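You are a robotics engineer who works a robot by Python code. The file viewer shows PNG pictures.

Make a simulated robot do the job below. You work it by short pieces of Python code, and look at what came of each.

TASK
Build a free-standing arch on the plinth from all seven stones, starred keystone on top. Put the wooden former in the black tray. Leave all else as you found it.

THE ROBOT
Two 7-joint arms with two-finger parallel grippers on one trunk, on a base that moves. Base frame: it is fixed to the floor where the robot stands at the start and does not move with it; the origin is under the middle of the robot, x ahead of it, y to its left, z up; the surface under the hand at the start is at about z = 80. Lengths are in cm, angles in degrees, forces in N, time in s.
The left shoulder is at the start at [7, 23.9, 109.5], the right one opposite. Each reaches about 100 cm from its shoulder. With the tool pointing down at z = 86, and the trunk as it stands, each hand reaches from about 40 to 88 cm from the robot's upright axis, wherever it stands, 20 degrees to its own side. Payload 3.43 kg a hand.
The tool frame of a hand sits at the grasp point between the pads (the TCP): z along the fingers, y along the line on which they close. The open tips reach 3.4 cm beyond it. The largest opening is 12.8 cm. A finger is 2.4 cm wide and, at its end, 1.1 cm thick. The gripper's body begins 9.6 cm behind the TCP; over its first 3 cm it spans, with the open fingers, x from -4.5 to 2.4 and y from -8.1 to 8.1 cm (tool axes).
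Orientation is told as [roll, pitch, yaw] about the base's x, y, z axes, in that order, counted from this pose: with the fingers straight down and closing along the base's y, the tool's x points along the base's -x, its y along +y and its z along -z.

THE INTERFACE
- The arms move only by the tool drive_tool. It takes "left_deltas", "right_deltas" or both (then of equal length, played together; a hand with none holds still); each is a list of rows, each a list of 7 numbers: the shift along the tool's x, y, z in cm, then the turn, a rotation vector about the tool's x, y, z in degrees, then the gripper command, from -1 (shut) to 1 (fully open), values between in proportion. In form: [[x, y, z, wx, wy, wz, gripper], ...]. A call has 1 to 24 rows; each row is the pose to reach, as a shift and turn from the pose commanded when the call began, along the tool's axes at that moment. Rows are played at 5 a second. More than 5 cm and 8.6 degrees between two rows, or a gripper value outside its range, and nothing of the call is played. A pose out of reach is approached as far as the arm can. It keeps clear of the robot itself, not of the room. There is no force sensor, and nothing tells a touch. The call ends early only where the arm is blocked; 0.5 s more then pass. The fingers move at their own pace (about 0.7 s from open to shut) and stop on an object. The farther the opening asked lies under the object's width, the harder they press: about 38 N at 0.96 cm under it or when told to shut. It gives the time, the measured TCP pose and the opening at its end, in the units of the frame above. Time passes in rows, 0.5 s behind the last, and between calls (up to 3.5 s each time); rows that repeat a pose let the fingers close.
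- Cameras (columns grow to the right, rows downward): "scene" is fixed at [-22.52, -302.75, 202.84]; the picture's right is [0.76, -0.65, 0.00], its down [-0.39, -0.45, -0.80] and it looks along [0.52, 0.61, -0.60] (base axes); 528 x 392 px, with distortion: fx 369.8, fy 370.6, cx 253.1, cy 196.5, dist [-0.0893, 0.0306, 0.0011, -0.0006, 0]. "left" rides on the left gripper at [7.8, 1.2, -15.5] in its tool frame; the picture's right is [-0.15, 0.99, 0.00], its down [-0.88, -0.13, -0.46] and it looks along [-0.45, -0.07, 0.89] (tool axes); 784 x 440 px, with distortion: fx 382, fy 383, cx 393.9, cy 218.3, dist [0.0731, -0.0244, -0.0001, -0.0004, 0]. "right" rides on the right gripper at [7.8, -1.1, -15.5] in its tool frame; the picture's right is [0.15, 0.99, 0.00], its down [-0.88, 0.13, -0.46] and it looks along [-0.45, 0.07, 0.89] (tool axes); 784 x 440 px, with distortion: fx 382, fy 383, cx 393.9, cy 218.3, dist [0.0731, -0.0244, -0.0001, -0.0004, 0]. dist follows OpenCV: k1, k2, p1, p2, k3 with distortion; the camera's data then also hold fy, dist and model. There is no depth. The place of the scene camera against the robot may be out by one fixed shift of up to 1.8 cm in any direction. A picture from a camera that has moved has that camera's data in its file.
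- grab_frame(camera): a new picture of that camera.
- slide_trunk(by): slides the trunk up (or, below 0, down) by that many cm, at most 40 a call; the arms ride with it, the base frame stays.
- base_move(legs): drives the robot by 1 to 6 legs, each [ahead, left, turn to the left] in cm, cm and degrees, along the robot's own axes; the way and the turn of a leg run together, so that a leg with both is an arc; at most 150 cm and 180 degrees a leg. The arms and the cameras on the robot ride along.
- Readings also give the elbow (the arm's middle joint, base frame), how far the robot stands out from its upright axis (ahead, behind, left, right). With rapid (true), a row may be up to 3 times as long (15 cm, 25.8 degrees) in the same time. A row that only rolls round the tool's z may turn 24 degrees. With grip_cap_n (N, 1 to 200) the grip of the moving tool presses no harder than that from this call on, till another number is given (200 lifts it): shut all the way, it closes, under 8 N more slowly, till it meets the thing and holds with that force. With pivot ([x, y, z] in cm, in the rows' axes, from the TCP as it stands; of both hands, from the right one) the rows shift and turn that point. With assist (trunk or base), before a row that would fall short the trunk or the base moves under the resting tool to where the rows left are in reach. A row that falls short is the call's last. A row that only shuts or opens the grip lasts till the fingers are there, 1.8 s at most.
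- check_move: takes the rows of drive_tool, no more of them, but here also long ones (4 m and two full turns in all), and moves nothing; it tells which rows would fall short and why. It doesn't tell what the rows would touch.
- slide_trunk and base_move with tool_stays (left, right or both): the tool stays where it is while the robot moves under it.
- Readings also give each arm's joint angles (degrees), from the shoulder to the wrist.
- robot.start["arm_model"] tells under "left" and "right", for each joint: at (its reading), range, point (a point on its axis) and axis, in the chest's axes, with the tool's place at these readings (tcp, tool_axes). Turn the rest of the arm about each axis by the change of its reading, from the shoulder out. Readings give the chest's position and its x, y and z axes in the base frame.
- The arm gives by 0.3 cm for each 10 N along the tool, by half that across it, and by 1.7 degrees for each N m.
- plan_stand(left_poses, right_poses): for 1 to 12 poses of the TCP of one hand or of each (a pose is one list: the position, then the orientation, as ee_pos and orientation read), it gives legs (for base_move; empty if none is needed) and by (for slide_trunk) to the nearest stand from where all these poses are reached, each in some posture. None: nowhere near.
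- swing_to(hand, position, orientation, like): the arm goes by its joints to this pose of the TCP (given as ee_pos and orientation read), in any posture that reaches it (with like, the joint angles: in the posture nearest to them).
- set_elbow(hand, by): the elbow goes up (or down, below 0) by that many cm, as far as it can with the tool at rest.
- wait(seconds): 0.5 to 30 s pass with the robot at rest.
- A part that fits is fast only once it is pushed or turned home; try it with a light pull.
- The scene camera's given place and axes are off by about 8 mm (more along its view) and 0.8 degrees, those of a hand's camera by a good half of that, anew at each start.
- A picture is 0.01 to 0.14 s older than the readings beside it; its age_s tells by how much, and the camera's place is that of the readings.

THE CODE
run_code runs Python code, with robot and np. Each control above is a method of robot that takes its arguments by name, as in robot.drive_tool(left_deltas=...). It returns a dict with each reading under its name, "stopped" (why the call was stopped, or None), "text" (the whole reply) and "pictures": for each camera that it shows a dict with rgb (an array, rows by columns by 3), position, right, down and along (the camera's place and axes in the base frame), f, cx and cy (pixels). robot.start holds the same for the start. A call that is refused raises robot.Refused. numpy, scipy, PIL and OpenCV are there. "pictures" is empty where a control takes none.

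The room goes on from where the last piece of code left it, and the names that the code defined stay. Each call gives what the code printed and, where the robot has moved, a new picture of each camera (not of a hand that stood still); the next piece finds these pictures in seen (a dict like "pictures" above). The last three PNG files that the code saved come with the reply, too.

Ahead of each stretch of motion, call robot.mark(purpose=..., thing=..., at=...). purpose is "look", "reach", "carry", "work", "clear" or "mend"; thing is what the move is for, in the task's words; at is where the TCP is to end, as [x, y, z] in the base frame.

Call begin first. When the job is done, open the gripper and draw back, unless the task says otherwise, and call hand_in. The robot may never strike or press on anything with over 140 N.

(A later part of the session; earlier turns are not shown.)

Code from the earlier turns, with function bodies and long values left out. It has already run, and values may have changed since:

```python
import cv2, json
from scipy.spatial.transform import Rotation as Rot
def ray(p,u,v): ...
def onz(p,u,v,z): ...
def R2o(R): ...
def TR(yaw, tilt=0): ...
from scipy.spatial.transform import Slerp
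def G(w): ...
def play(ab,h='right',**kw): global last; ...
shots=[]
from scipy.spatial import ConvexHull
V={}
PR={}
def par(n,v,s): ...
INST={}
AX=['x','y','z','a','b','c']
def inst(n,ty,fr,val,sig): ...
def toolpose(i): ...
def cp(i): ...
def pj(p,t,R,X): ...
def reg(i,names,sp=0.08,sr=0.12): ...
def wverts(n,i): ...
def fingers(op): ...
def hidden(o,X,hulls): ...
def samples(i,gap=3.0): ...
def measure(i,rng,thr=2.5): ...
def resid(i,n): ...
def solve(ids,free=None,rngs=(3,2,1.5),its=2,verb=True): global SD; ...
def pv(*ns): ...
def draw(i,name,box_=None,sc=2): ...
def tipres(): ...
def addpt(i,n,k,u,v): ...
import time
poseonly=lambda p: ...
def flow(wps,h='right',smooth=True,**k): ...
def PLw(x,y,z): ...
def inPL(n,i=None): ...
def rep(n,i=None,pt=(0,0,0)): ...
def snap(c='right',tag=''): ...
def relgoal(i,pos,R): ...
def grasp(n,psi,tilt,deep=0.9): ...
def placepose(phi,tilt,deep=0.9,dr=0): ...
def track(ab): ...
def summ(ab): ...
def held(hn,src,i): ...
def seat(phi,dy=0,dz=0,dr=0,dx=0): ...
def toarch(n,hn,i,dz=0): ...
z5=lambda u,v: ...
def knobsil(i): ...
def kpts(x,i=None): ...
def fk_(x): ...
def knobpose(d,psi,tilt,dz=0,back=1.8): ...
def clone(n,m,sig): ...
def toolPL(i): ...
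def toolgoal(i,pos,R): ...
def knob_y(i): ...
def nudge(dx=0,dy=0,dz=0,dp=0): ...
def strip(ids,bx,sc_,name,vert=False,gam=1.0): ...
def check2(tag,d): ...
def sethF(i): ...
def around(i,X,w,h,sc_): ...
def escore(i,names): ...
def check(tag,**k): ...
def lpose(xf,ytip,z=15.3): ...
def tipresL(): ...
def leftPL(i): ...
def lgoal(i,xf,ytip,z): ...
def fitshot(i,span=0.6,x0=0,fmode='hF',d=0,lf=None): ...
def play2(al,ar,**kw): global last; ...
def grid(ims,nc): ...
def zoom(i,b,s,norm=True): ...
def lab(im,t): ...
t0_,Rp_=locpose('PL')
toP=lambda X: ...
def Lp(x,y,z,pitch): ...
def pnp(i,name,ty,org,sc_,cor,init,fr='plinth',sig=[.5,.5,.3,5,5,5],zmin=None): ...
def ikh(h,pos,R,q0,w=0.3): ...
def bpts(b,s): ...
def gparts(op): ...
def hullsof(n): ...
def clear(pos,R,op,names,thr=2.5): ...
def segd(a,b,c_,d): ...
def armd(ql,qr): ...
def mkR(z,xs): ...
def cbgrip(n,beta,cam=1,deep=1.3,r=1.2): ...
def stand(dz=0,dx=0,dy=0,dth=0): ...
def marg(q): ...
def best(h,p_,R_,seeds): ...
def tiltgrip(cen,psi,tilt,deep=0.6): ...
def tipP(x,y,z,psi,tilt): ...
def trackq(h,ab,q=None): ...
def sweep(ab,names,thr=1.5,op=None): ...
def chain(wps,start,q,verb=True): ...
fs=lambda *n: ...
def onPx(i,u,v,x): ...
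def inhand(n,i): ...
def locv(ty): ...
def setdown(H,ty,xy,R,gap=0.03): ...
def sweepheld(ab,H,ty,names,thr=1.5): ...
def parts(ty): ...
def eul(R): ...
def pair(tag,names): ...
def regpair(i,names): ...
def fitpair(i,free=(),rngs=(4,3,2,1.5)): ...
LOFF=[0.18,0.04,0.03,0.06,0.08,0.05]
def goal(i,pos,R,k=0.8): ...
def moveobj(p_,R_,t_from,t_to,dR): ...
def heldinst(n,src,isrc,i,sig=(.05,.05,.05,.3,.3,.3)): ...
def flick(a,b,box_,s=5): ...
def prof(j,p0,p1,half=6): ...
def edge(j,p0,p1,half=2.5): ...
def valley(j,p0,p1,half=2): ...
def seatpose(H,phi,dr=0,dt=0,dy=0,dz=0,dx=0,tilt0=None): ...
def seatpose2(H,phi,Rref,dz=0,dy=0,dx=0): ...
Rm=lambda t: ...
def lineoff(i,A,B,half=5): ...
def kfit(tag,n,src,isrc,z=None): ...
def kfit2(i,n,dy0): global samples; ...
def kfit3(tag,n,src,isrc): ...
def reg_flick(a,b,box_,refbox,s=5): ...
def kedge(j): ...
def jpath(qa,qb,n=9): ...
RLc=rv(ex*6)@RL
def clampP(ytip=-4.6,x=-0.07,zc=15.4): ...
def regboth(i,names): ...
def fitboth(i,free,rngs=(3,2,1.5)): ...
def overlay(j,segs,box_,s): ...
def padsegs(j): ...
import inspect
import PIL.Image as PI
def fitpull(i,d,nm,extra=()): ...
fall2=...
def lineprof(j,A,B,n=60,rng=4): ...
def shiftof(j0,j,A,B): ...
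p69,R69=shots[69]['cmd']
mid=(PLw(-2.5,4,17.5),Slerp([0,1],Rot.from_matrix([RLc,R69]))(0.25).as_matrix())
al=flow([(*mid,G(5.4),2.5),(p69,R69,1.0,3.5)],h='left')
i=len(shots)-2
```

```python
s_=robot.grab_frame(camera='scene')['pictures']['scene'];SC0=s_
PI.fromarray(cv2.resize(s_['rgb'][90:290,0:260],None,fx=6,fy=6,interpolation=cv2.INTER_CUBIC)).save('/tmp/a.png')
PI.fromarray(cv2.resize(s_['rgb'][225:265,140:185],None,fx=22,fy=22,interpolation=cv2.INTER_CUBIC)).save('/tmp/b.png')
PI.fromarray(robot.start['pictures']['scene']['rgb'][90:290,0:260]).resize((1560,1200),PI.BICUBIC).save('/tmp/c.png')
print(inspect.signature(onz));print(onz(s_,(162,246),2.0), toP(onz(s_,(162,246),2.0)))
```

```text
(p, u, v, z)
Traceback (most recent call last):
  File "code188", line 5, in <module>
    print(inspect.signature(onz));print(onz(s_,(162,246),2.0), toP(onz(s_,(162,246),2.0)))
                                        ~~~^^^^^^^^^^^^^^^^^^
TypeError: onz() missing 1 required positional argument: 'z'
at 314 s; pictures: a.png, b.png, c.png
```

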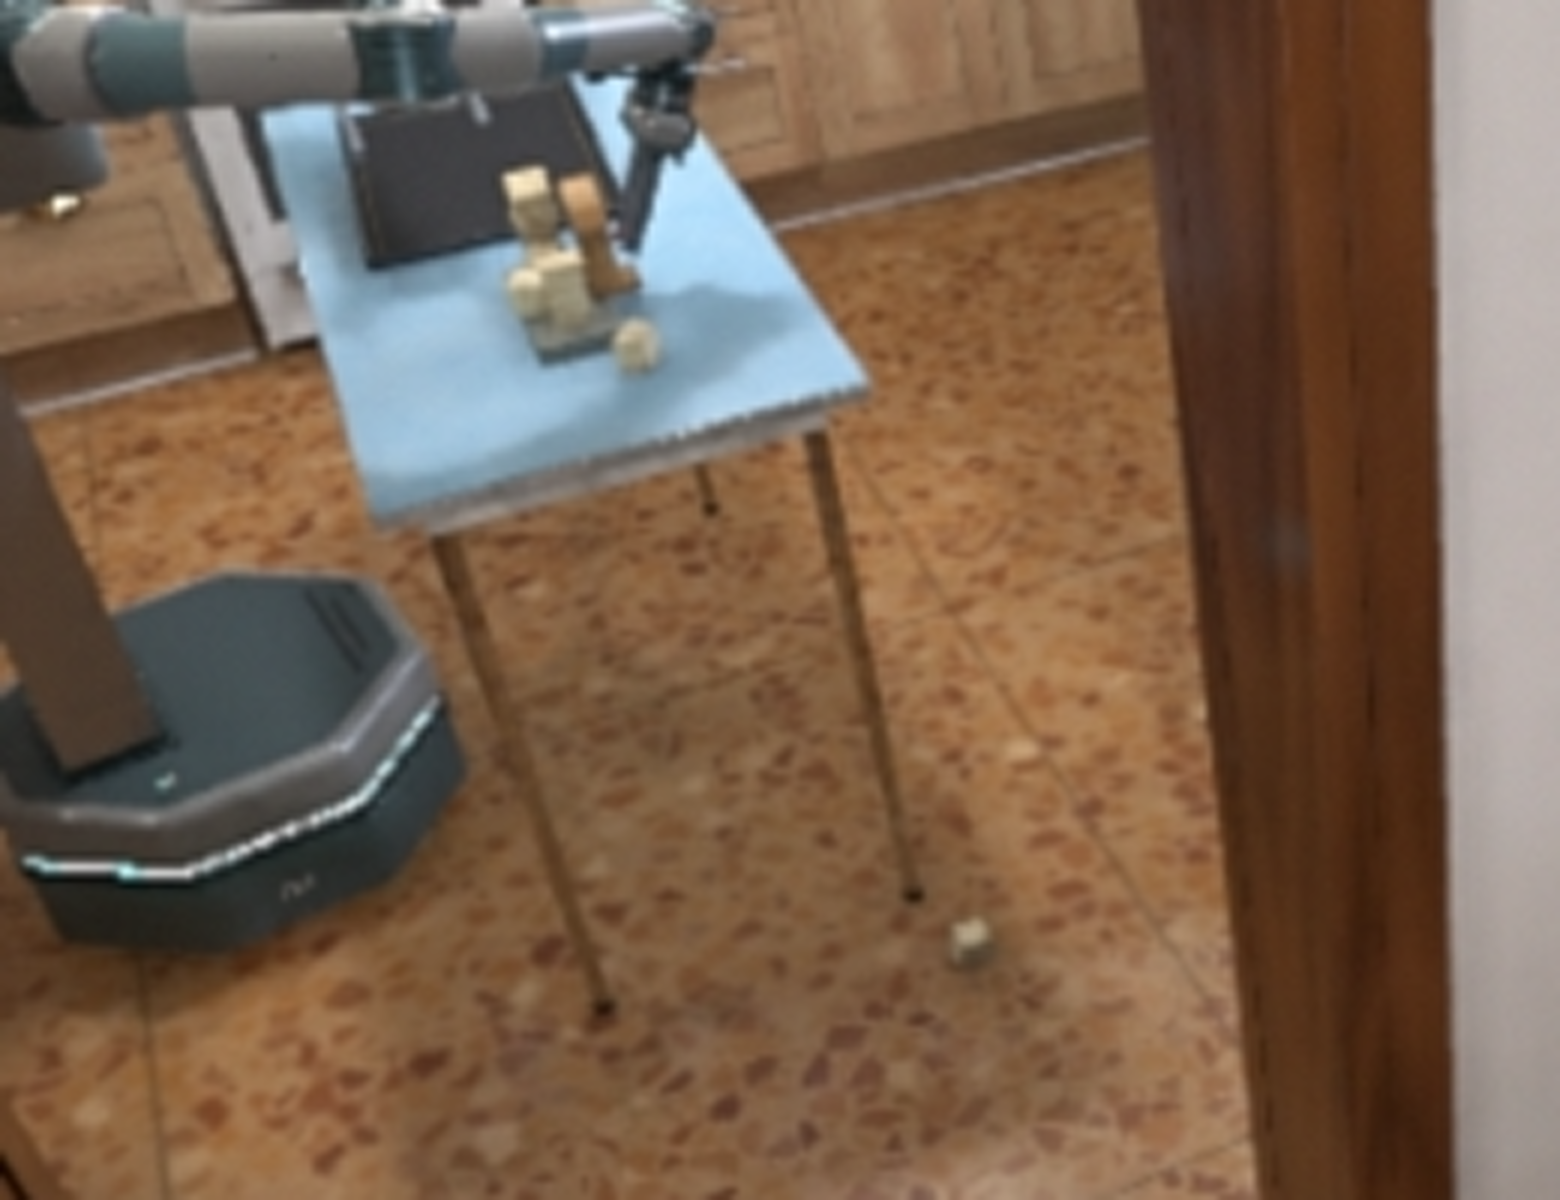

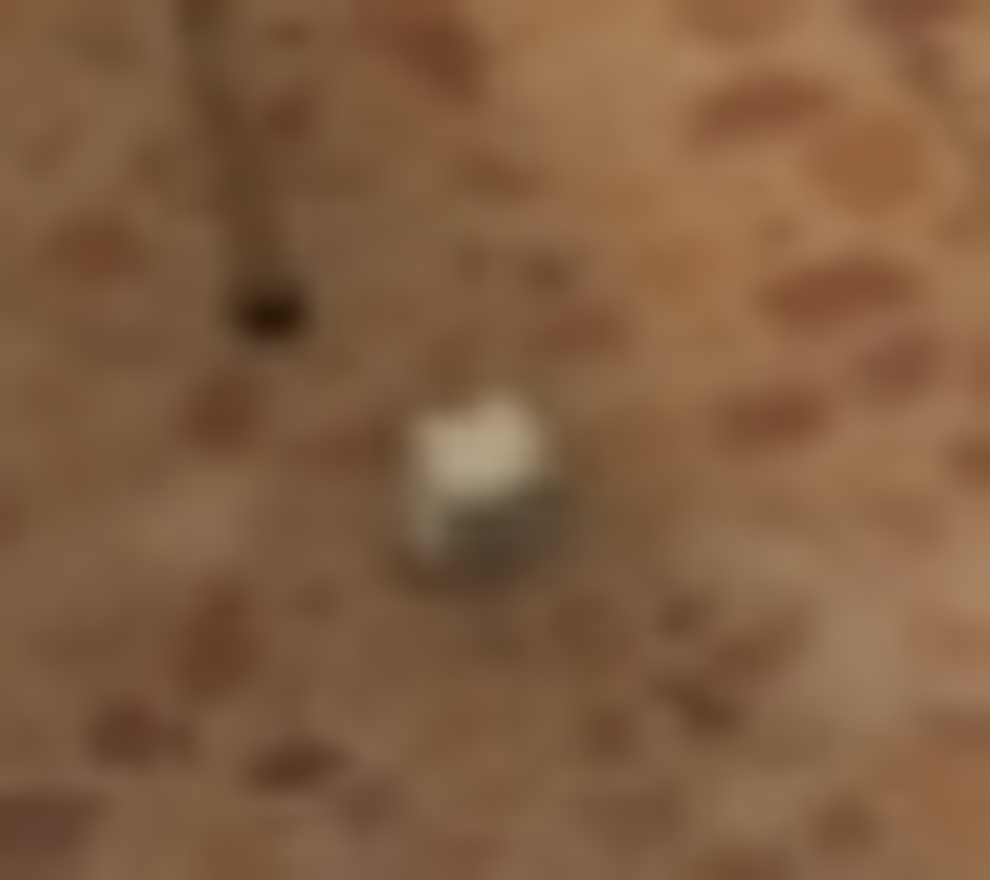

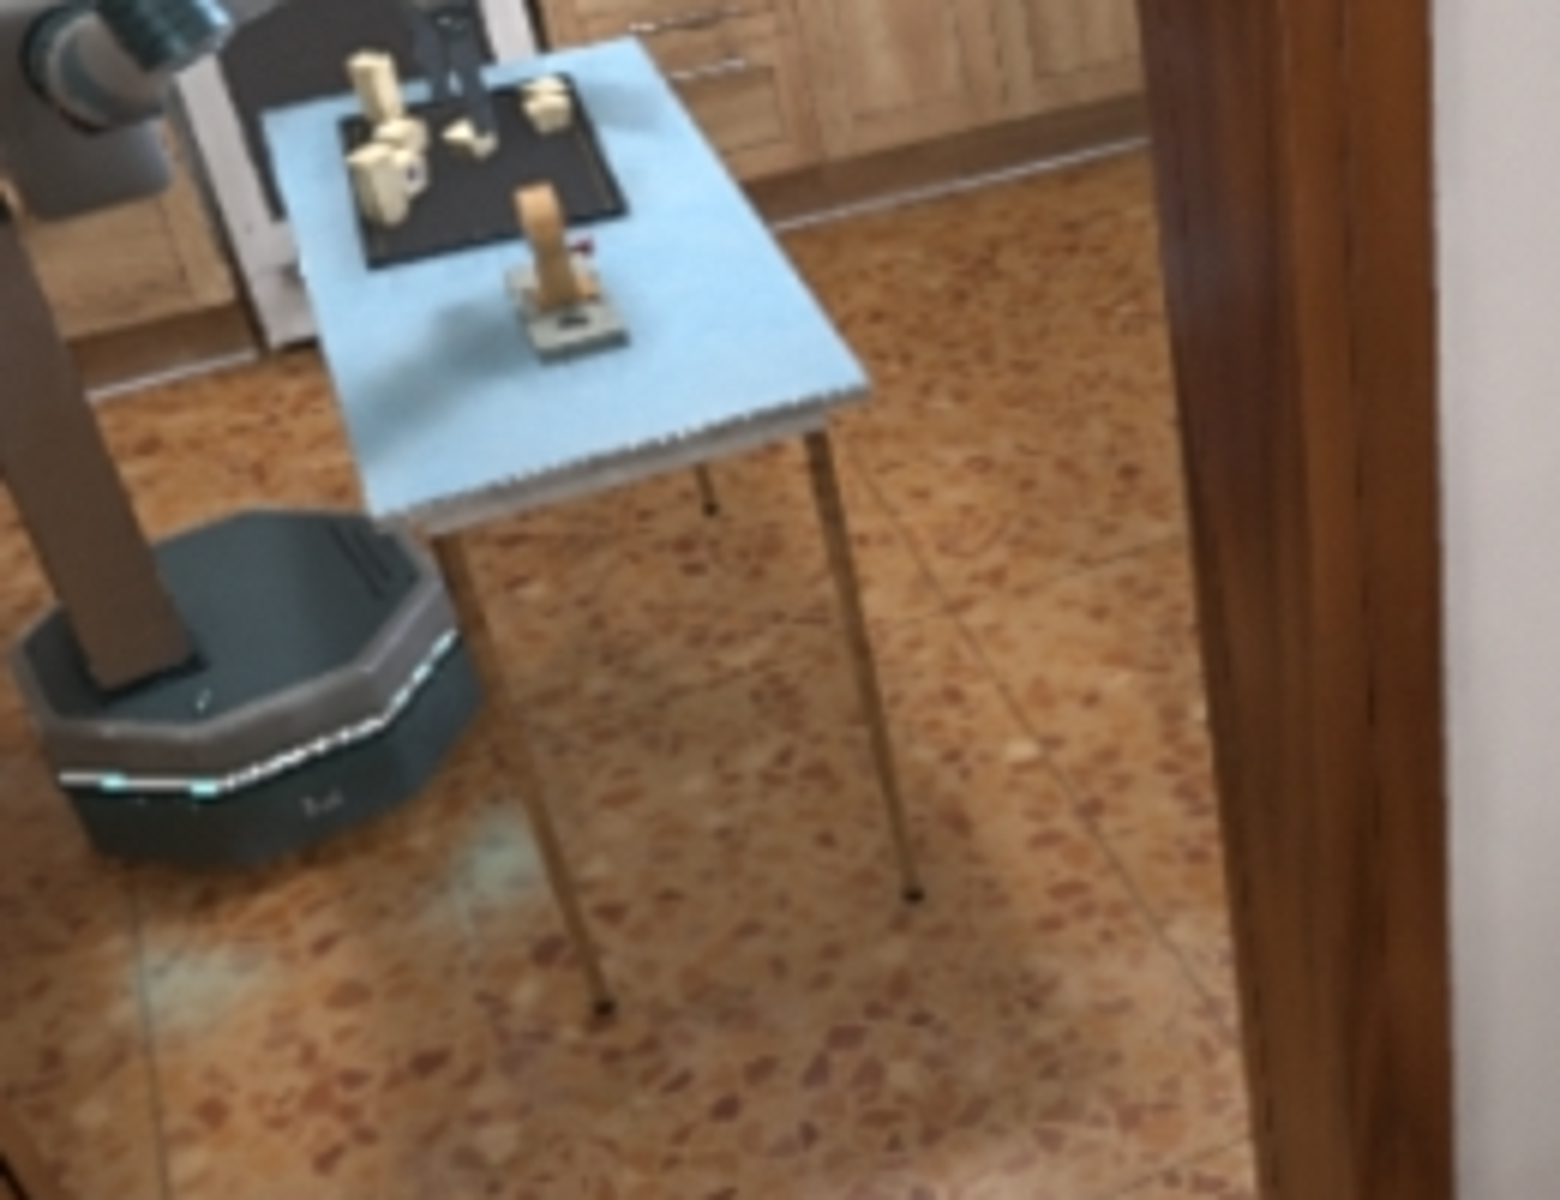

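```python
X=onz(s_,162,246,2.0);print(X,toP(X))
for nm,uv in(('leg far',(152.2,239.3)),('leg near',(100.3,257.8)),('leg back',(118.3,175.2))): X=onz(s_,*uv,0.5);print(nm,X,toP(X))
PI.fromarray(zoom(3,(200,100,400,230),8,True)).save('/tmp/a.png')
PI.fromarray(np.vstack([np.hstack([shots[a]['p']['rgb'],shots[b]['p']['rgb']]) for a,b in((9,10),(11,14),(15,16))])).save('/tmp/b.png')
for j in(9,10,11,14,15,16):
    print(j,shots[j]['tag'],'cmd',toP(shots[j]['cmd'][0]),'read',toP(shots[j]['pos']),'fit',toP(toolpose(j)[0]),shots[j]['open'],shots[j]['inst'])
for n,I in INST.items():
    if I['ty']=='pier': print(n,I['fr'],np.array([V[n+'.'+k] for k in AX]).round(2),[PR[n+'.'+k][1] for k in AX])
```

```text
[  57.82 -101.47    2.  ] [ 23.66 -41.34 -80.37]
leg far [ 56.23 -88.18   0.5 ] [ 19.76 -28.54 -81.87]
leg near [ 15.87 -80.63   0.5 ] [-21.3  -28.2  -81.87]
leg back [75.08 17.66  0.5 ] [ 19.71  78.97 -81.87]
9 P1 over socket cmd [ 0.08  7.64 13.03] read [ 0.01  7.69 12.94] fit [ 0.12  7.59 13.  ] 4.99 ['PL', 'F', 'hP1', 'K3']
10 P1 at mouth cmd [ 0.    7.12 10.22] read [ 0.02  7.08 10.09] fit [ 0.13  7.15 10.12] 4.99 ['PL', 'F', 'hP1']
11 P1 seated cmd [-0.1   7.01  8.48] read [-0.2   6.98  8.37] fit [-0.06  7.03  8.39] 4.99 ['PL', 'F', 'hP1']
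14 P2 over socket cmd [ 0.   -8.14 19.81] read [ 0.12 -8.01 19.86] fit [ 0.06 -8.01 19.8 ] 4.99 ['PL', 'F', 'hP2', 'A1']
15 P2 at mouth cmd [-0.06 -7.15 10.4 ] read [-0.   -7.19 10.42] fit [ 0.02 -7.1  10.37] 4.99 ['PL', 'F', 'hP2', 'A1']
16 P2 seated cmd [-0.08 -7.11  8.57] read [-0.02 -7.24  8.69] fit [-0.01 -7.12  8.61] 4.99 ['PL', 'F', 'hP2', 'A1']
P1 tray [ 33.67 -17.14   0.     0.     0.    27.53] [1.0, 1.0, 0.0, 0.0, 0.0, 5.0]
P2 tray [ 43.41  14.64   0.     0.     0.   118.57] [1.0, 1.0, 0.0, 0.0, 0.0, 5.0]
hP1 tool [-0.    0.11 -0.44 -0.44  0.63  0.  ] [0.05, 0.3, 0.3, 2.0, 2.0, 0.5]
hP2 tool [ 0.   -0.01 -0.61  0.19  0.58 -0.19] [0.05, 0.3, 0.3, 2.0, 2.0, 0.5]
A1 plinth [-0.05  7.14  7.99  0.    0.    0.65] [0.1, 0.1, 0.03, 0.0, 0.0, 1.5]
A2 plinth [ 0.02 -7.15  7.95  0.    0.   -0.05] [0.1, 0.1, 0.03, 0.0, 0.0, 1.5]
at 314 s; pictures: a.png, b.png
```

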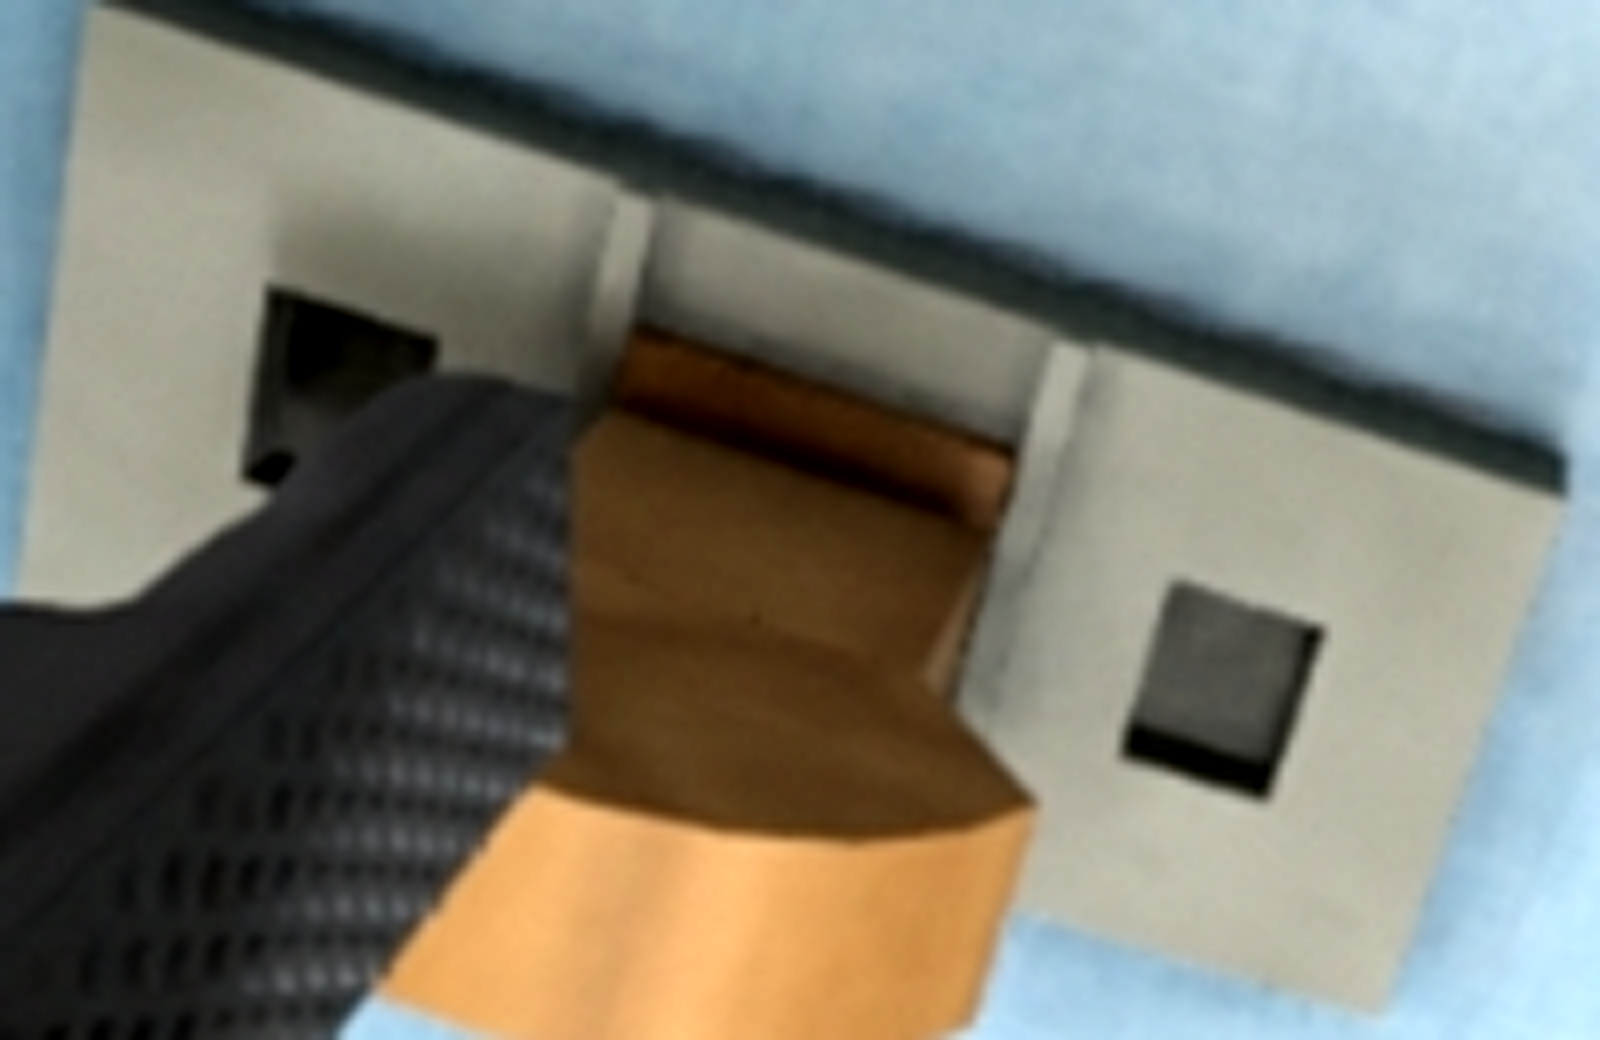

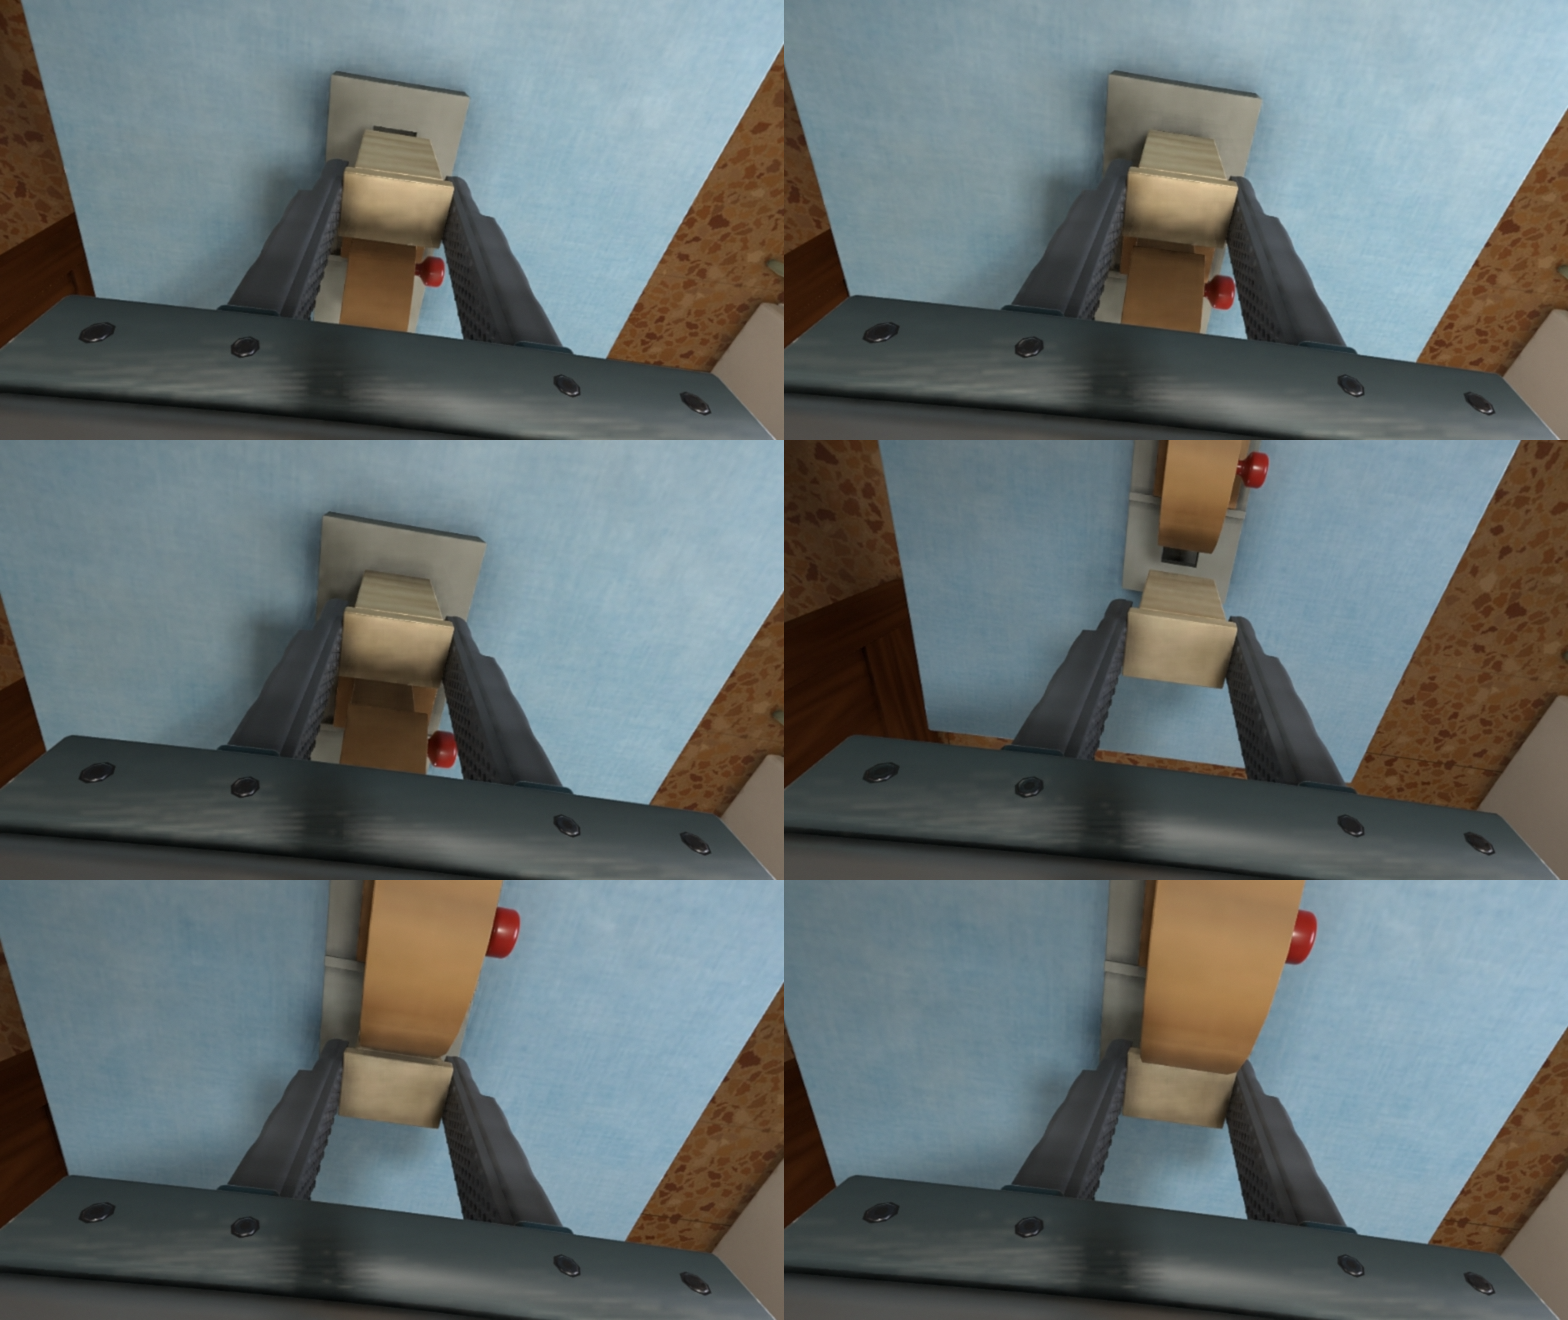

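```python
def rayP(i,u,v):
    p=cp(i);d=ray(p,u,v);return toP(p['position']),np.array(d)@Rp_
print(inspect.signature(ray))
def px(u,v,org=(200,100),s=8): return org[0]+u/s-0.5,org[1]+v/s-0.5
o,d=rayP(3,*px(1195,779));m=o+d*(-o[2]/d[2]);print('mouth edge',m)
o,d=rayP(3,*px(1200,745));f_=o+d*((m[0]-o[0])/d[0]);print('floor edge',f_)
o,d=rayP(3,*px(1296,712));m=o+d*(-o[2]/d[2]);print('mouth side',m)
o,d=rayP(3,*px(1280,706));f_=o+d*((m[1]-o[1])/d[1]);print('floor side',f_)
# the pier as it is now
inst('A2n','pier','plinth',[0.02,-7.05,7.95,0,0,0],[0.15,0.15,0.1,1,1,2])
inst('Tq','vous','plinth',[4,-16.5,-0.26,0,90,0],[1,1,0,0,0,30])
names=['PL','A1','A2n','B1d','Fd']
reg(164,names,0.2,0.25);reg(165,names,0.3,0.3)
for k,a in zip(AX,LOFF): par('s165.%s'%k,a,PR['s165.%s'%k][1])
inst('Kh','key','plinth',[-2.5,-1,3,0,0,0],[1,1,1,20,20,20])
solve([164,165],free=fs('s164','s165'),rngs=(6,4,2),verb=False);solve([164,165],free=fs('s164','s165','A2n'),rngs=(3,2,1.5));pv('A2n','s164','s165')
draw(165,'/tmp/a.png',(220,60,450,330),5)
PI.fromarray(np.hstack([zoom(j,(320,215,390,245),10,True) for j in(136,)]+[zoom(165,(280,270,350,300),10,True)])).save('/tmp/b.png')
print(locv('key').round(2))
```

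```text
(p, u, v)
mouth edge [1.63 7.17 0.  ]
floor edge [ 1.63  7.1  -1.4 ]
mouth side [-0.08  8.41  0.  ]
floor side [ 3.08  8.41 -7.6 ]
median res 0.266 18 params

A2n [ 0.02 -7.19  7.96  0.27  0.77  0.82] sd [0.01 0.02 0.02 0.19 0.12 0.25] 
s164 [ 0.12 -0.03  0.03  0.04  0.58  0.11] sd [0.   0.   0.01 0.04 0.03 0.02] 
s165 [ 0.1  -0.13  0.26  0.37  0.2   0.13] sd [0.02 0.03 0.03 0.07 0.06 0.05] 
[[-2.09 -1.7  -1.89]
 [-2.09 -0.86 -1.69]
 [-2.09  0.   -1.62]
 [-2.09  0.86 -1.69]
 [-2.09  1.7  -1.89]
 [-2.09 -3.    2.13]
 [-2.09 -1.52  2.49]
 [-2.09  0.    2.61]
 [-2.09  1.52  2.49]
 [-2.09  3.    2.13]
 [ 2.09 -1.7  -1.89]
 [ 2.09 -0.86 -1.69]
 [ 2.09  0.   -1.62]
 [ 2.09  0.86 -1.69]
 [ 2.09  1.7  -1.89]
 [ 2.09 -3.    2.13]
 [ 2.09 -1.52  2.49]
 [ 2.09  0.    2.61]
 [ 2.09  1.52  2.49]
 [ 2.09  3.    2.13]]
at 314 s; pictures: a.png, b.png
```

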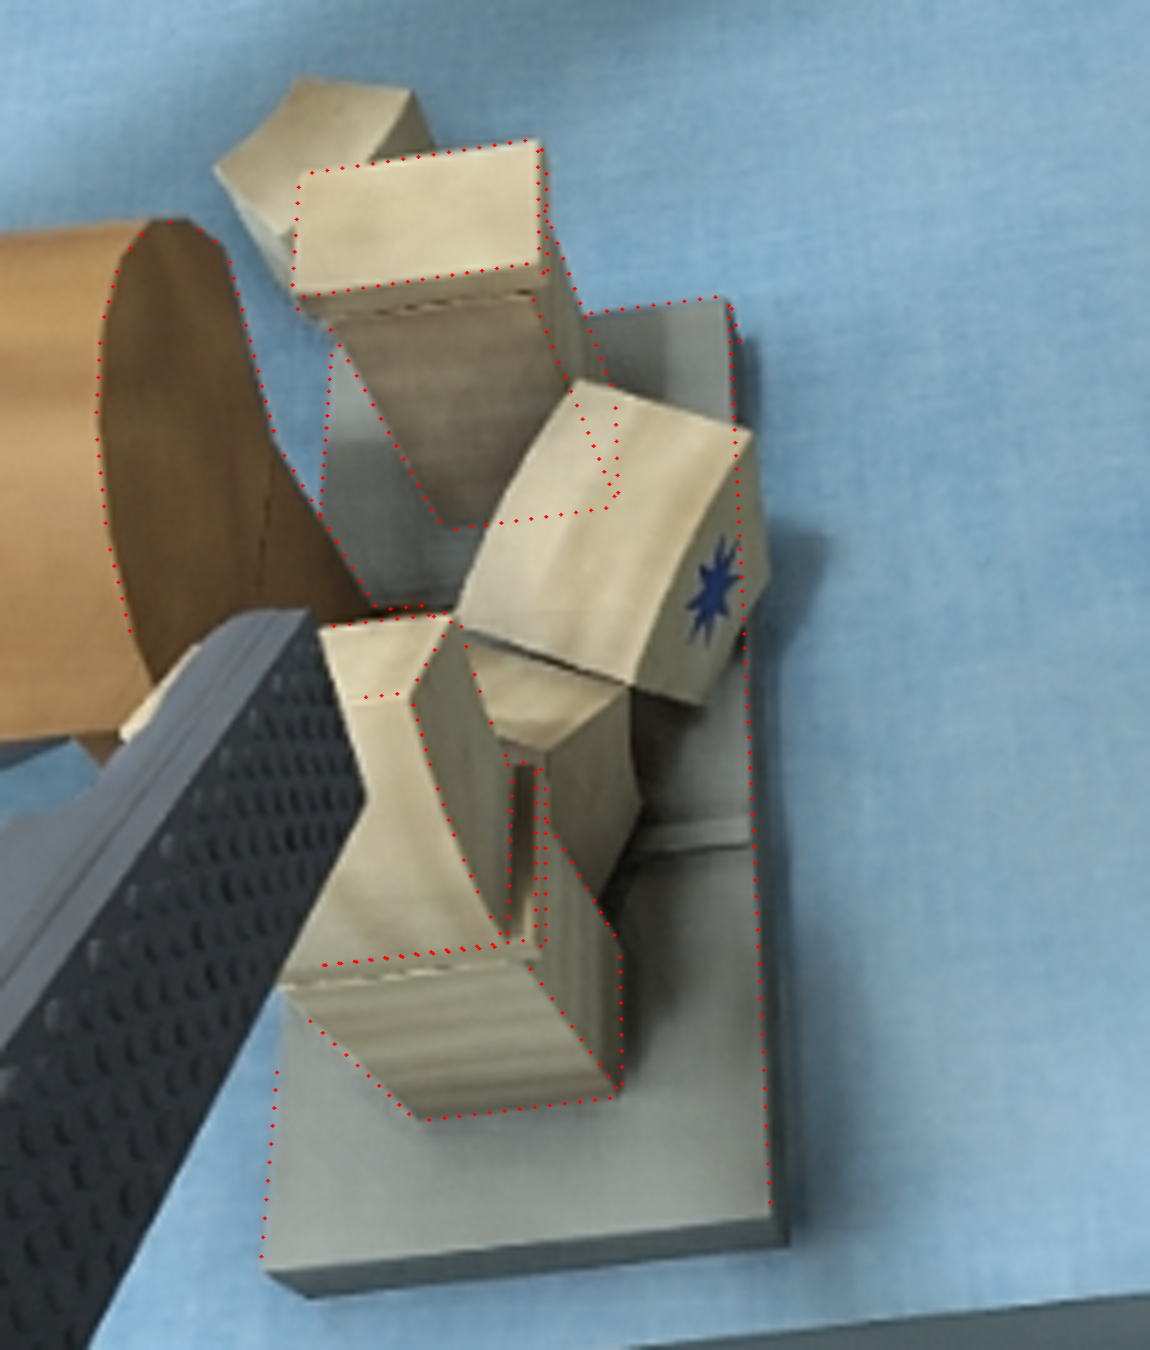

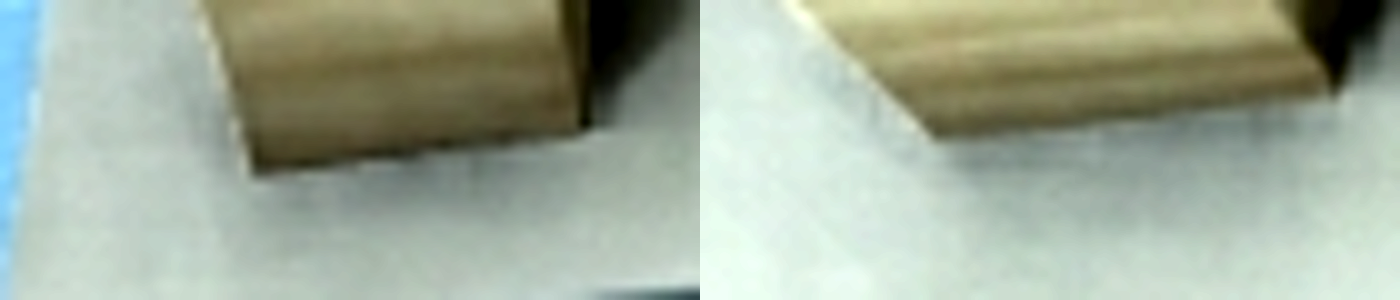

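```python
import math
def poly_props(P_):
    x,y=P_.T;x1,y1=np.roll(x,-1),np.roll(y,-1);cr=x*y1-x1*y;A=cr.sum()/2;cx=((x+x1)*cr).sum()/6/A;cy=((y+y1)*cr).sum()/6/A
    I=((x*x+x*x1+x1*x1+y*y+y*y1+y1*y1)*cr).sum()/12-A*(cx*cx+cy*cy);return A,np.array([cx,cy]),I
def ccw(P_):
    P_=np.array(P_,float);return P_[ConvexHull(P_).vertices]
def wedge(phi,Ro,Ri=5.53,z0=7.95,ha=18):
    th=np.radians(phi+np.linspace(-ha,ha,5));o=np.c_[Ro*np.sin(th),Ro*np.cos(th)+z0];i_=np.c_[Ri*np.sin(th),Ri*np.cos(th)+z0]
    full=np.vstack([o[::-1],i_]);return ccw(np.vstack([o,i_[[0,-1]]])),full
def rect(a,b,c_,d): return np.array([[a,c_],[b,c_],[b,d],[a,d]],float)
class Bd:
    def __init__(s,name,pieces,mp=None,dens=1,static=False):
        s.name=name
        if static: s.im=s.iI=0;c0=np.zeros(2)
        else:
            pr=[poly_props(q) for q in (mp or pieces)];A=sum(abs(a) for a,_,_ in pr);c0=sum(abs(a)*cc for a,cc,_ in pr)/A
            I=sum(abs(i_)+abs(a)*((cc-c0)**2).sum() for a,cc,i_ in pr);s.im=1/(A*dens);s.iI=1/(I*dens)
        s.x,s.y=c0;s.a=0.;s.vx=s.vy=s.w=0.;s.loc=[q-c0 for q in pieces];s.c0=c0.copy();s.static=static;s.upd()
    def upd(s):
        cs,sn=math.cos(s.a),math.sin(s.a);R=np.array([[cs,sn],[-sn,cs]]);s.W=[q@R+(s.x,s.y) for q in s.loc];s.N=[];s.bb=[]
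        for q in s.W:
            e=np.roll(q,-1,0)-q;n=np.c_[e[:,1],-e[:,0]];n/=np.hypot(*n.T)[:,None];s.N.append((n,(n*q).sum(1)));s.bb.append((*q.min(0),*q.max(0)))
def collide(P1,N1,P2,N2,mg=0.02):
    s1=((P2@N1[0].T).min(0)-N1[1]);k1=s1.argmax()
    if s1[k1]>mg: return []
    s2=((P1@N2[0].T).min(0)-N2[1]);k2=s2.argmax()
    if s2[k2]>mg: return []
    fl=s2[k2]>s1[k1]+1e-5
    if fl: P1,N1,P2,N2,k1=P2,N2,P1,N1,k2
    n=N1[0][k1];j=(N2[0]@n).argmin();a,b=P2[j],P2[(j+1)%len(P2)];r0,r1=P1[k1],P1[(k1+1)%len(P1)];t=np.array([-n[1],n[0]]);lo,hi=r0@t,r1@t;ta,tb=a@t,b@t
    if ta>tb: a,b,ta,tb=b,a,tb,ta
    if tb<lo or ta>hi or tb-ta<1e-9: return []
    out=[]
    for tt in(max(ta,lo),min(tb,hi)):
        p=a+(b-a)*(tt-ta)/(tb-ta);sep=p@n-N1[1][k1]
        if sep<mg: out.append((p,-n if fl else n,sep))
    if fl: out=out[::-1]
    return out
def archsim(mu,T=1.2,dt=0.001,dens={},drop=0.0,tenon=(1.26,1.26),depth=1.4,weld=(),log=(0.2,0.4,0.5,0.6,0.7,0.8,1.0,1.2),push=None,mod=None):
    B=[]
    for k,sg in((1,1),(2,-1)):
        lift=max(0,tenon[k-1]-depth)
        B.append(Bd('A%d'%k,[rect(sg*7.15-1.62,sg*7.15+1.62,lift,7.95),rect(sg*7.15-1.21,sg*7.15+1.21,lift-tenon[k-1],lift+0.01)],dens=dens.get('A%d'%k,1)))
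        if k in weld: B[-1].im=B[-1].iI=0
        for nm,ph in(('B',72),('C',36)): h,f=wedge(sg*ph,8.77);B.append(Bd(nm+str(k),[h],[f],dens.get(nm+str(k),1)))
    h,f=wedge(0,9.76);B.append(Bd('K',[h],[f],dens.get('K',1)));B[-1].y+=drop
    B.append(Bd('P',[rect(-11.4,-8.45,-2.3,0),rect(-5.85,5.85,-2.3,0),rect(8.45,11.4,-2.3,0),rect(-11,11,-2.3,-depth),rect(-60,60,-6,-2.35)],static=True))
    D={b.name:b for b in B}
    if mod: mod(D)
    warm={};out=[];mx={'A1':0,'A2':0};lg=set(int(round(t/dt)) for t in log)
    for it in range(1,int(round(T/dt))+1):
        for b in B:
            if b.im: b.vy-=981*dt;b.upd()
        if push: push(D,it*dt,dt)
        C=[]
        for i,a in enumerate(B):
            for b in B[i+1:]:
                if a.im==0 and b.im==0: continue
                for ia,ba in enumerate(a.bb):
                    for ib,bb in enumerate(b.bb):
                        if ba[0]>bb[2]+.03 or bb[0]>ba[2]+.03 or ba[1]>bb[3]+.03 or bb[1]>ba[3]+.03: continue
                        for q,(p,n,sep) in enumerate(collide(a.W[ia],a.N[ia],b.W[ib],b.N[ib])):
                            key=(a.name,b.name,ia,ib,q);nx,ny=float(n[0]),float(n[1]);rax,ray_,rbx,rby=float(p[0]-a.x),float(p[1]-a.y),float(p[0]-b.x),float(p[1]-b.y)
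                            an,bn,at,bt=rax*ny-ray_*nx,rbx*ny-rby*nx,rax*nx+ray_*ny,rbx*nx+rby*ny
                            C.append([a,b,nx,ny,an,bn,at,bt,1/(a.im+b.im+a.iI*an*an+b.iI*bn*bn),1/(a.im+b.im+a.iI*at*at+b.iI*bt*bt),float(-sep/dt if sep>0 else 0.1*max(0,-sep-0.002)/dt),mu(a.name,b.name),*warm.get(key,(0.,0.)),key])
        def app(c_,jn,jt):
            a,b,nx,ny,an,bn,at,bt=c_[:8];px_,py_=jn*nx-jt*ny,jn*ny+jt*nx
            a.vx-=px_*a.im;a.vy-=py_*a.im;a.w-=(jn*an+jt*at)*a.iI;b.vx+=px_*b.im;b.vy+=py_*b.im;b.w+=(jn*bn+jt*bt)*b.iI
        for c_ in C: app(c_,c_[12],c_[13])
        for k in range(300 if it<3 else 14):
            for c_ in C:
                a,b,nx,ny,an,bn,at,bt,mn,mt,bias,m_,jn,jt,_=c_
                vn=(b.vx-a.vx)*nx+(b.vy-a.vy)*ny+b.w*bn-a.w*an;j=max(0.,jn+mn*(bias-vn));app(c_,j-jn,0.);c_[12]=j
                vt=-(b.vx-a.vx)*ny+(b.vy-a.vy)*nx+b.w*bt-a.w*at;t=min(m_*j,max(-m_*j,jt-mt*vt));app(c_,0.,t-jt);c_[13]=t
        warm={c_[14]:(c_[12],c_[13]) for c_ in C}
        for b in B: b.x+=b.vx*dt;b.y+=b.vy*dt;b.a+=b.w*dt
        for k in mx: mx[k]=max(mx[k],abs(math.degrees(D[k].a)))
        if it in lg: out.append((it*dt,{b.name:(b.x-b.c0[0],b.y-b.c0[1],math.degrees(b.a)) for b in B if not b.static},[q.copy() for b in B for q in b.W]))
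    return out,mx
def simrep(tag,*a,**k):
    t0=time.time();out,mx=archsim(*a,**k);print(tag,'max pier tilt',{n:round(v,1) for n,v in mx.items()},'%.0fs'%(time.time()-t0))
    img=np.full((260,360*len(out),3),255,np.uint8)
    for j,(t,st,W) in enumerate(out):
        for q in W: cv2.polylines(img,[np.c_[(q[:,0]+22)*10+360*j,(20-q[:,1])*10].clip([360*j,-99],[360*j+359,999]).astype(np.int32)],True,(0,0,0),1,cv2.LINE_AA)
        cv2.putText(img,'%s %.2f B1 %.2f'%(tag,t,st['B1'][0]),(360*j+5,15),0,0.5,(200,0,0),1)
    return img
lg=(0.2,0.35,0.5,0.7,1.0)
ims=[simrep('mu.30',lambda a,b:0.30,T=1.0,log=lg),simrep('mu.40 drop1',lambda a,b:0.40,T=1.0,log=lg,drop=0.1),
     simrep('s2 .3 else .4',lambda a,b:0.30 if (a,b)==('A2','B2') else 0.4,T=1.0,log=lg)]
PI.fromarray(np.vstack(ims)).save('/tmp/a.png')
```

```text
mu.30 max pier tilt {'A1': 0.4, 'A2': 0.3} 4s
mu.40 drop1 max pier tilt {'A1': 0.0, 'A2': 0.0} 4s
s2 .3 else .4 max pier tilt {'A1': 0.0, 'A2': 5.3} 4s
at 314 s; pictures: a.png
```

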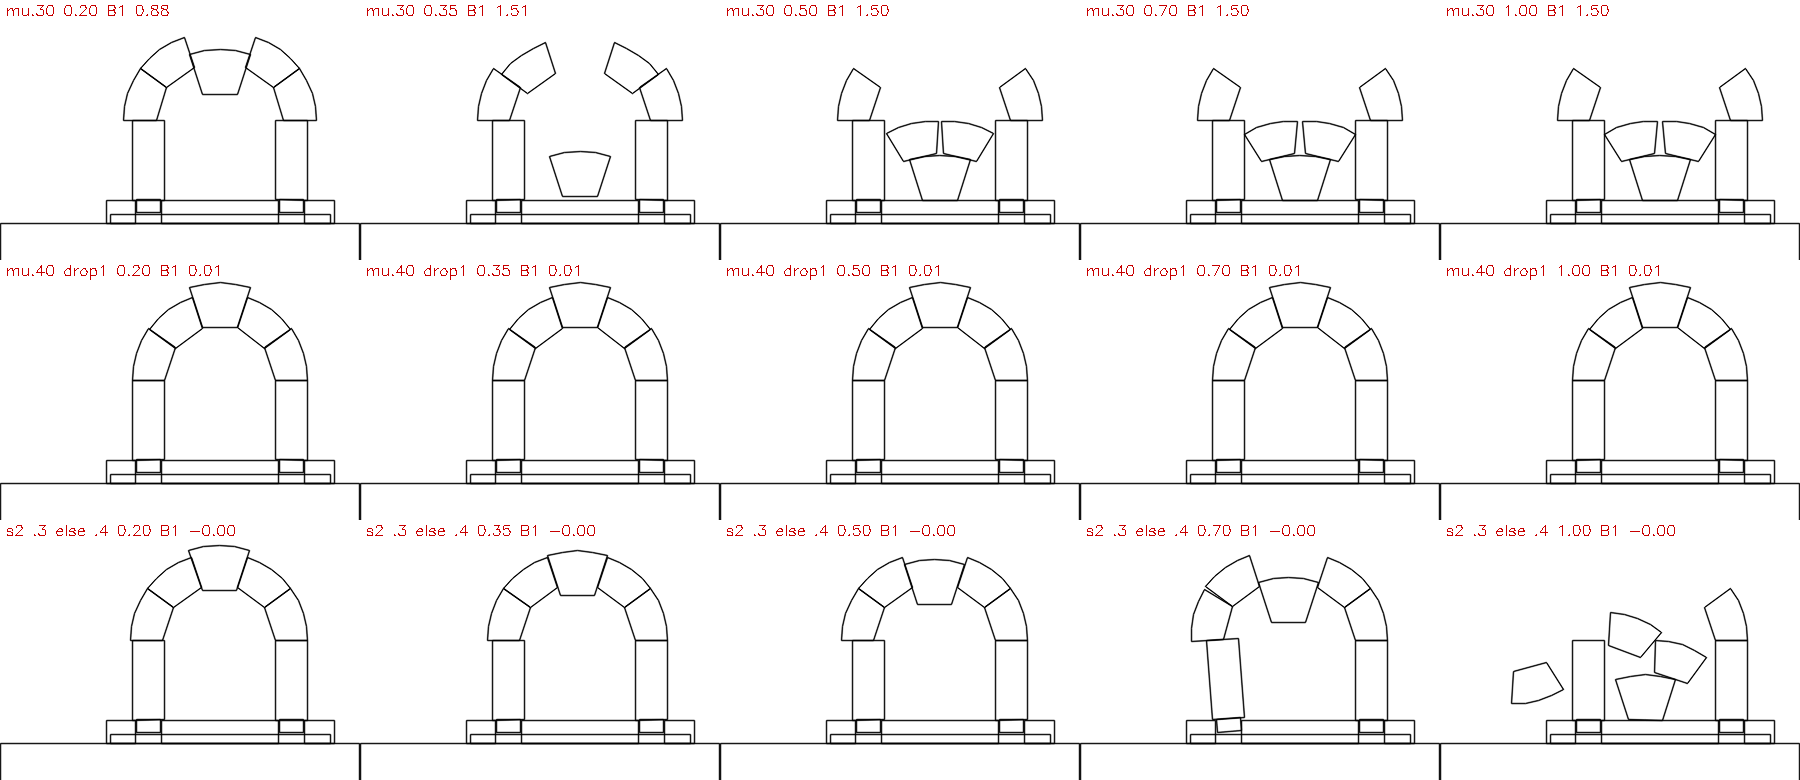

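```python
lg=(0.2,0.3,0.4,0.5,0.7)
ims=[simrep('s2 .15/.4',lambda a,b:0.15 if (a,b)==('A2','B2') else 0.4,T=.7,log=lg),
     simrep('tenon2 .38',lambda a,b:0.38,T=.7,log=lg,tenon=(1.26,1.55),drop=0.05),
     simrep('K .15/.6',lambda a,b:0.15 if b=='K' else 0.6,T=.7,log=lg,weld=(1,)),
     simrep('K x2 .4 w1',lambda a,b:0.45,T=.7,log=lg,weld=(1,),dens={'K':2})]
PI.fromarray(np.vstack(ims)).save('/tmp/a.png')
# frames of the fall
shots.append(dict(shots[161]));shots[-1]['p']=fall2;shots[-1]['tag']='fall2';jf=len(shots)-1;print(jf)
for j in(161,jf,163):
    reg(j,['PL','A2'],0.1,0.1)
    for k in AX: par('s%d.%s'%(j,k),0,0.1)
    tp147,tR147=toolpose(147);d=tp147-shots[j]['tp']
    for k,a in zip(AX,[*d,*np.degrees(Rot.from_matrix(tR147@shots[j]['tR'].T).as_rotvec())]): par('s%d.%s'%(j,k),a,0.1)
for j,nm in((161,'b'),(jf,'c')): draw(j,'/tmp/%s.png'%nm,(330,150,510,340),5)
```

```text
s2 .15/.4 max pier tilt {'A1': 0.0, 'A2': 0.1} 3s
tenon2 .38 max pier tilt {'A1': 0.0, 'A2': 8.4} 3s
K .15/.6 max pier tilt {'A1': 0, 'A2': 11.0} 2s
K x2 .4 w1 max pier tilt {'A1': 0, 'A2': 9.7} 2s
166
at 314 s; pictures: a.png, b.png, c.png
```

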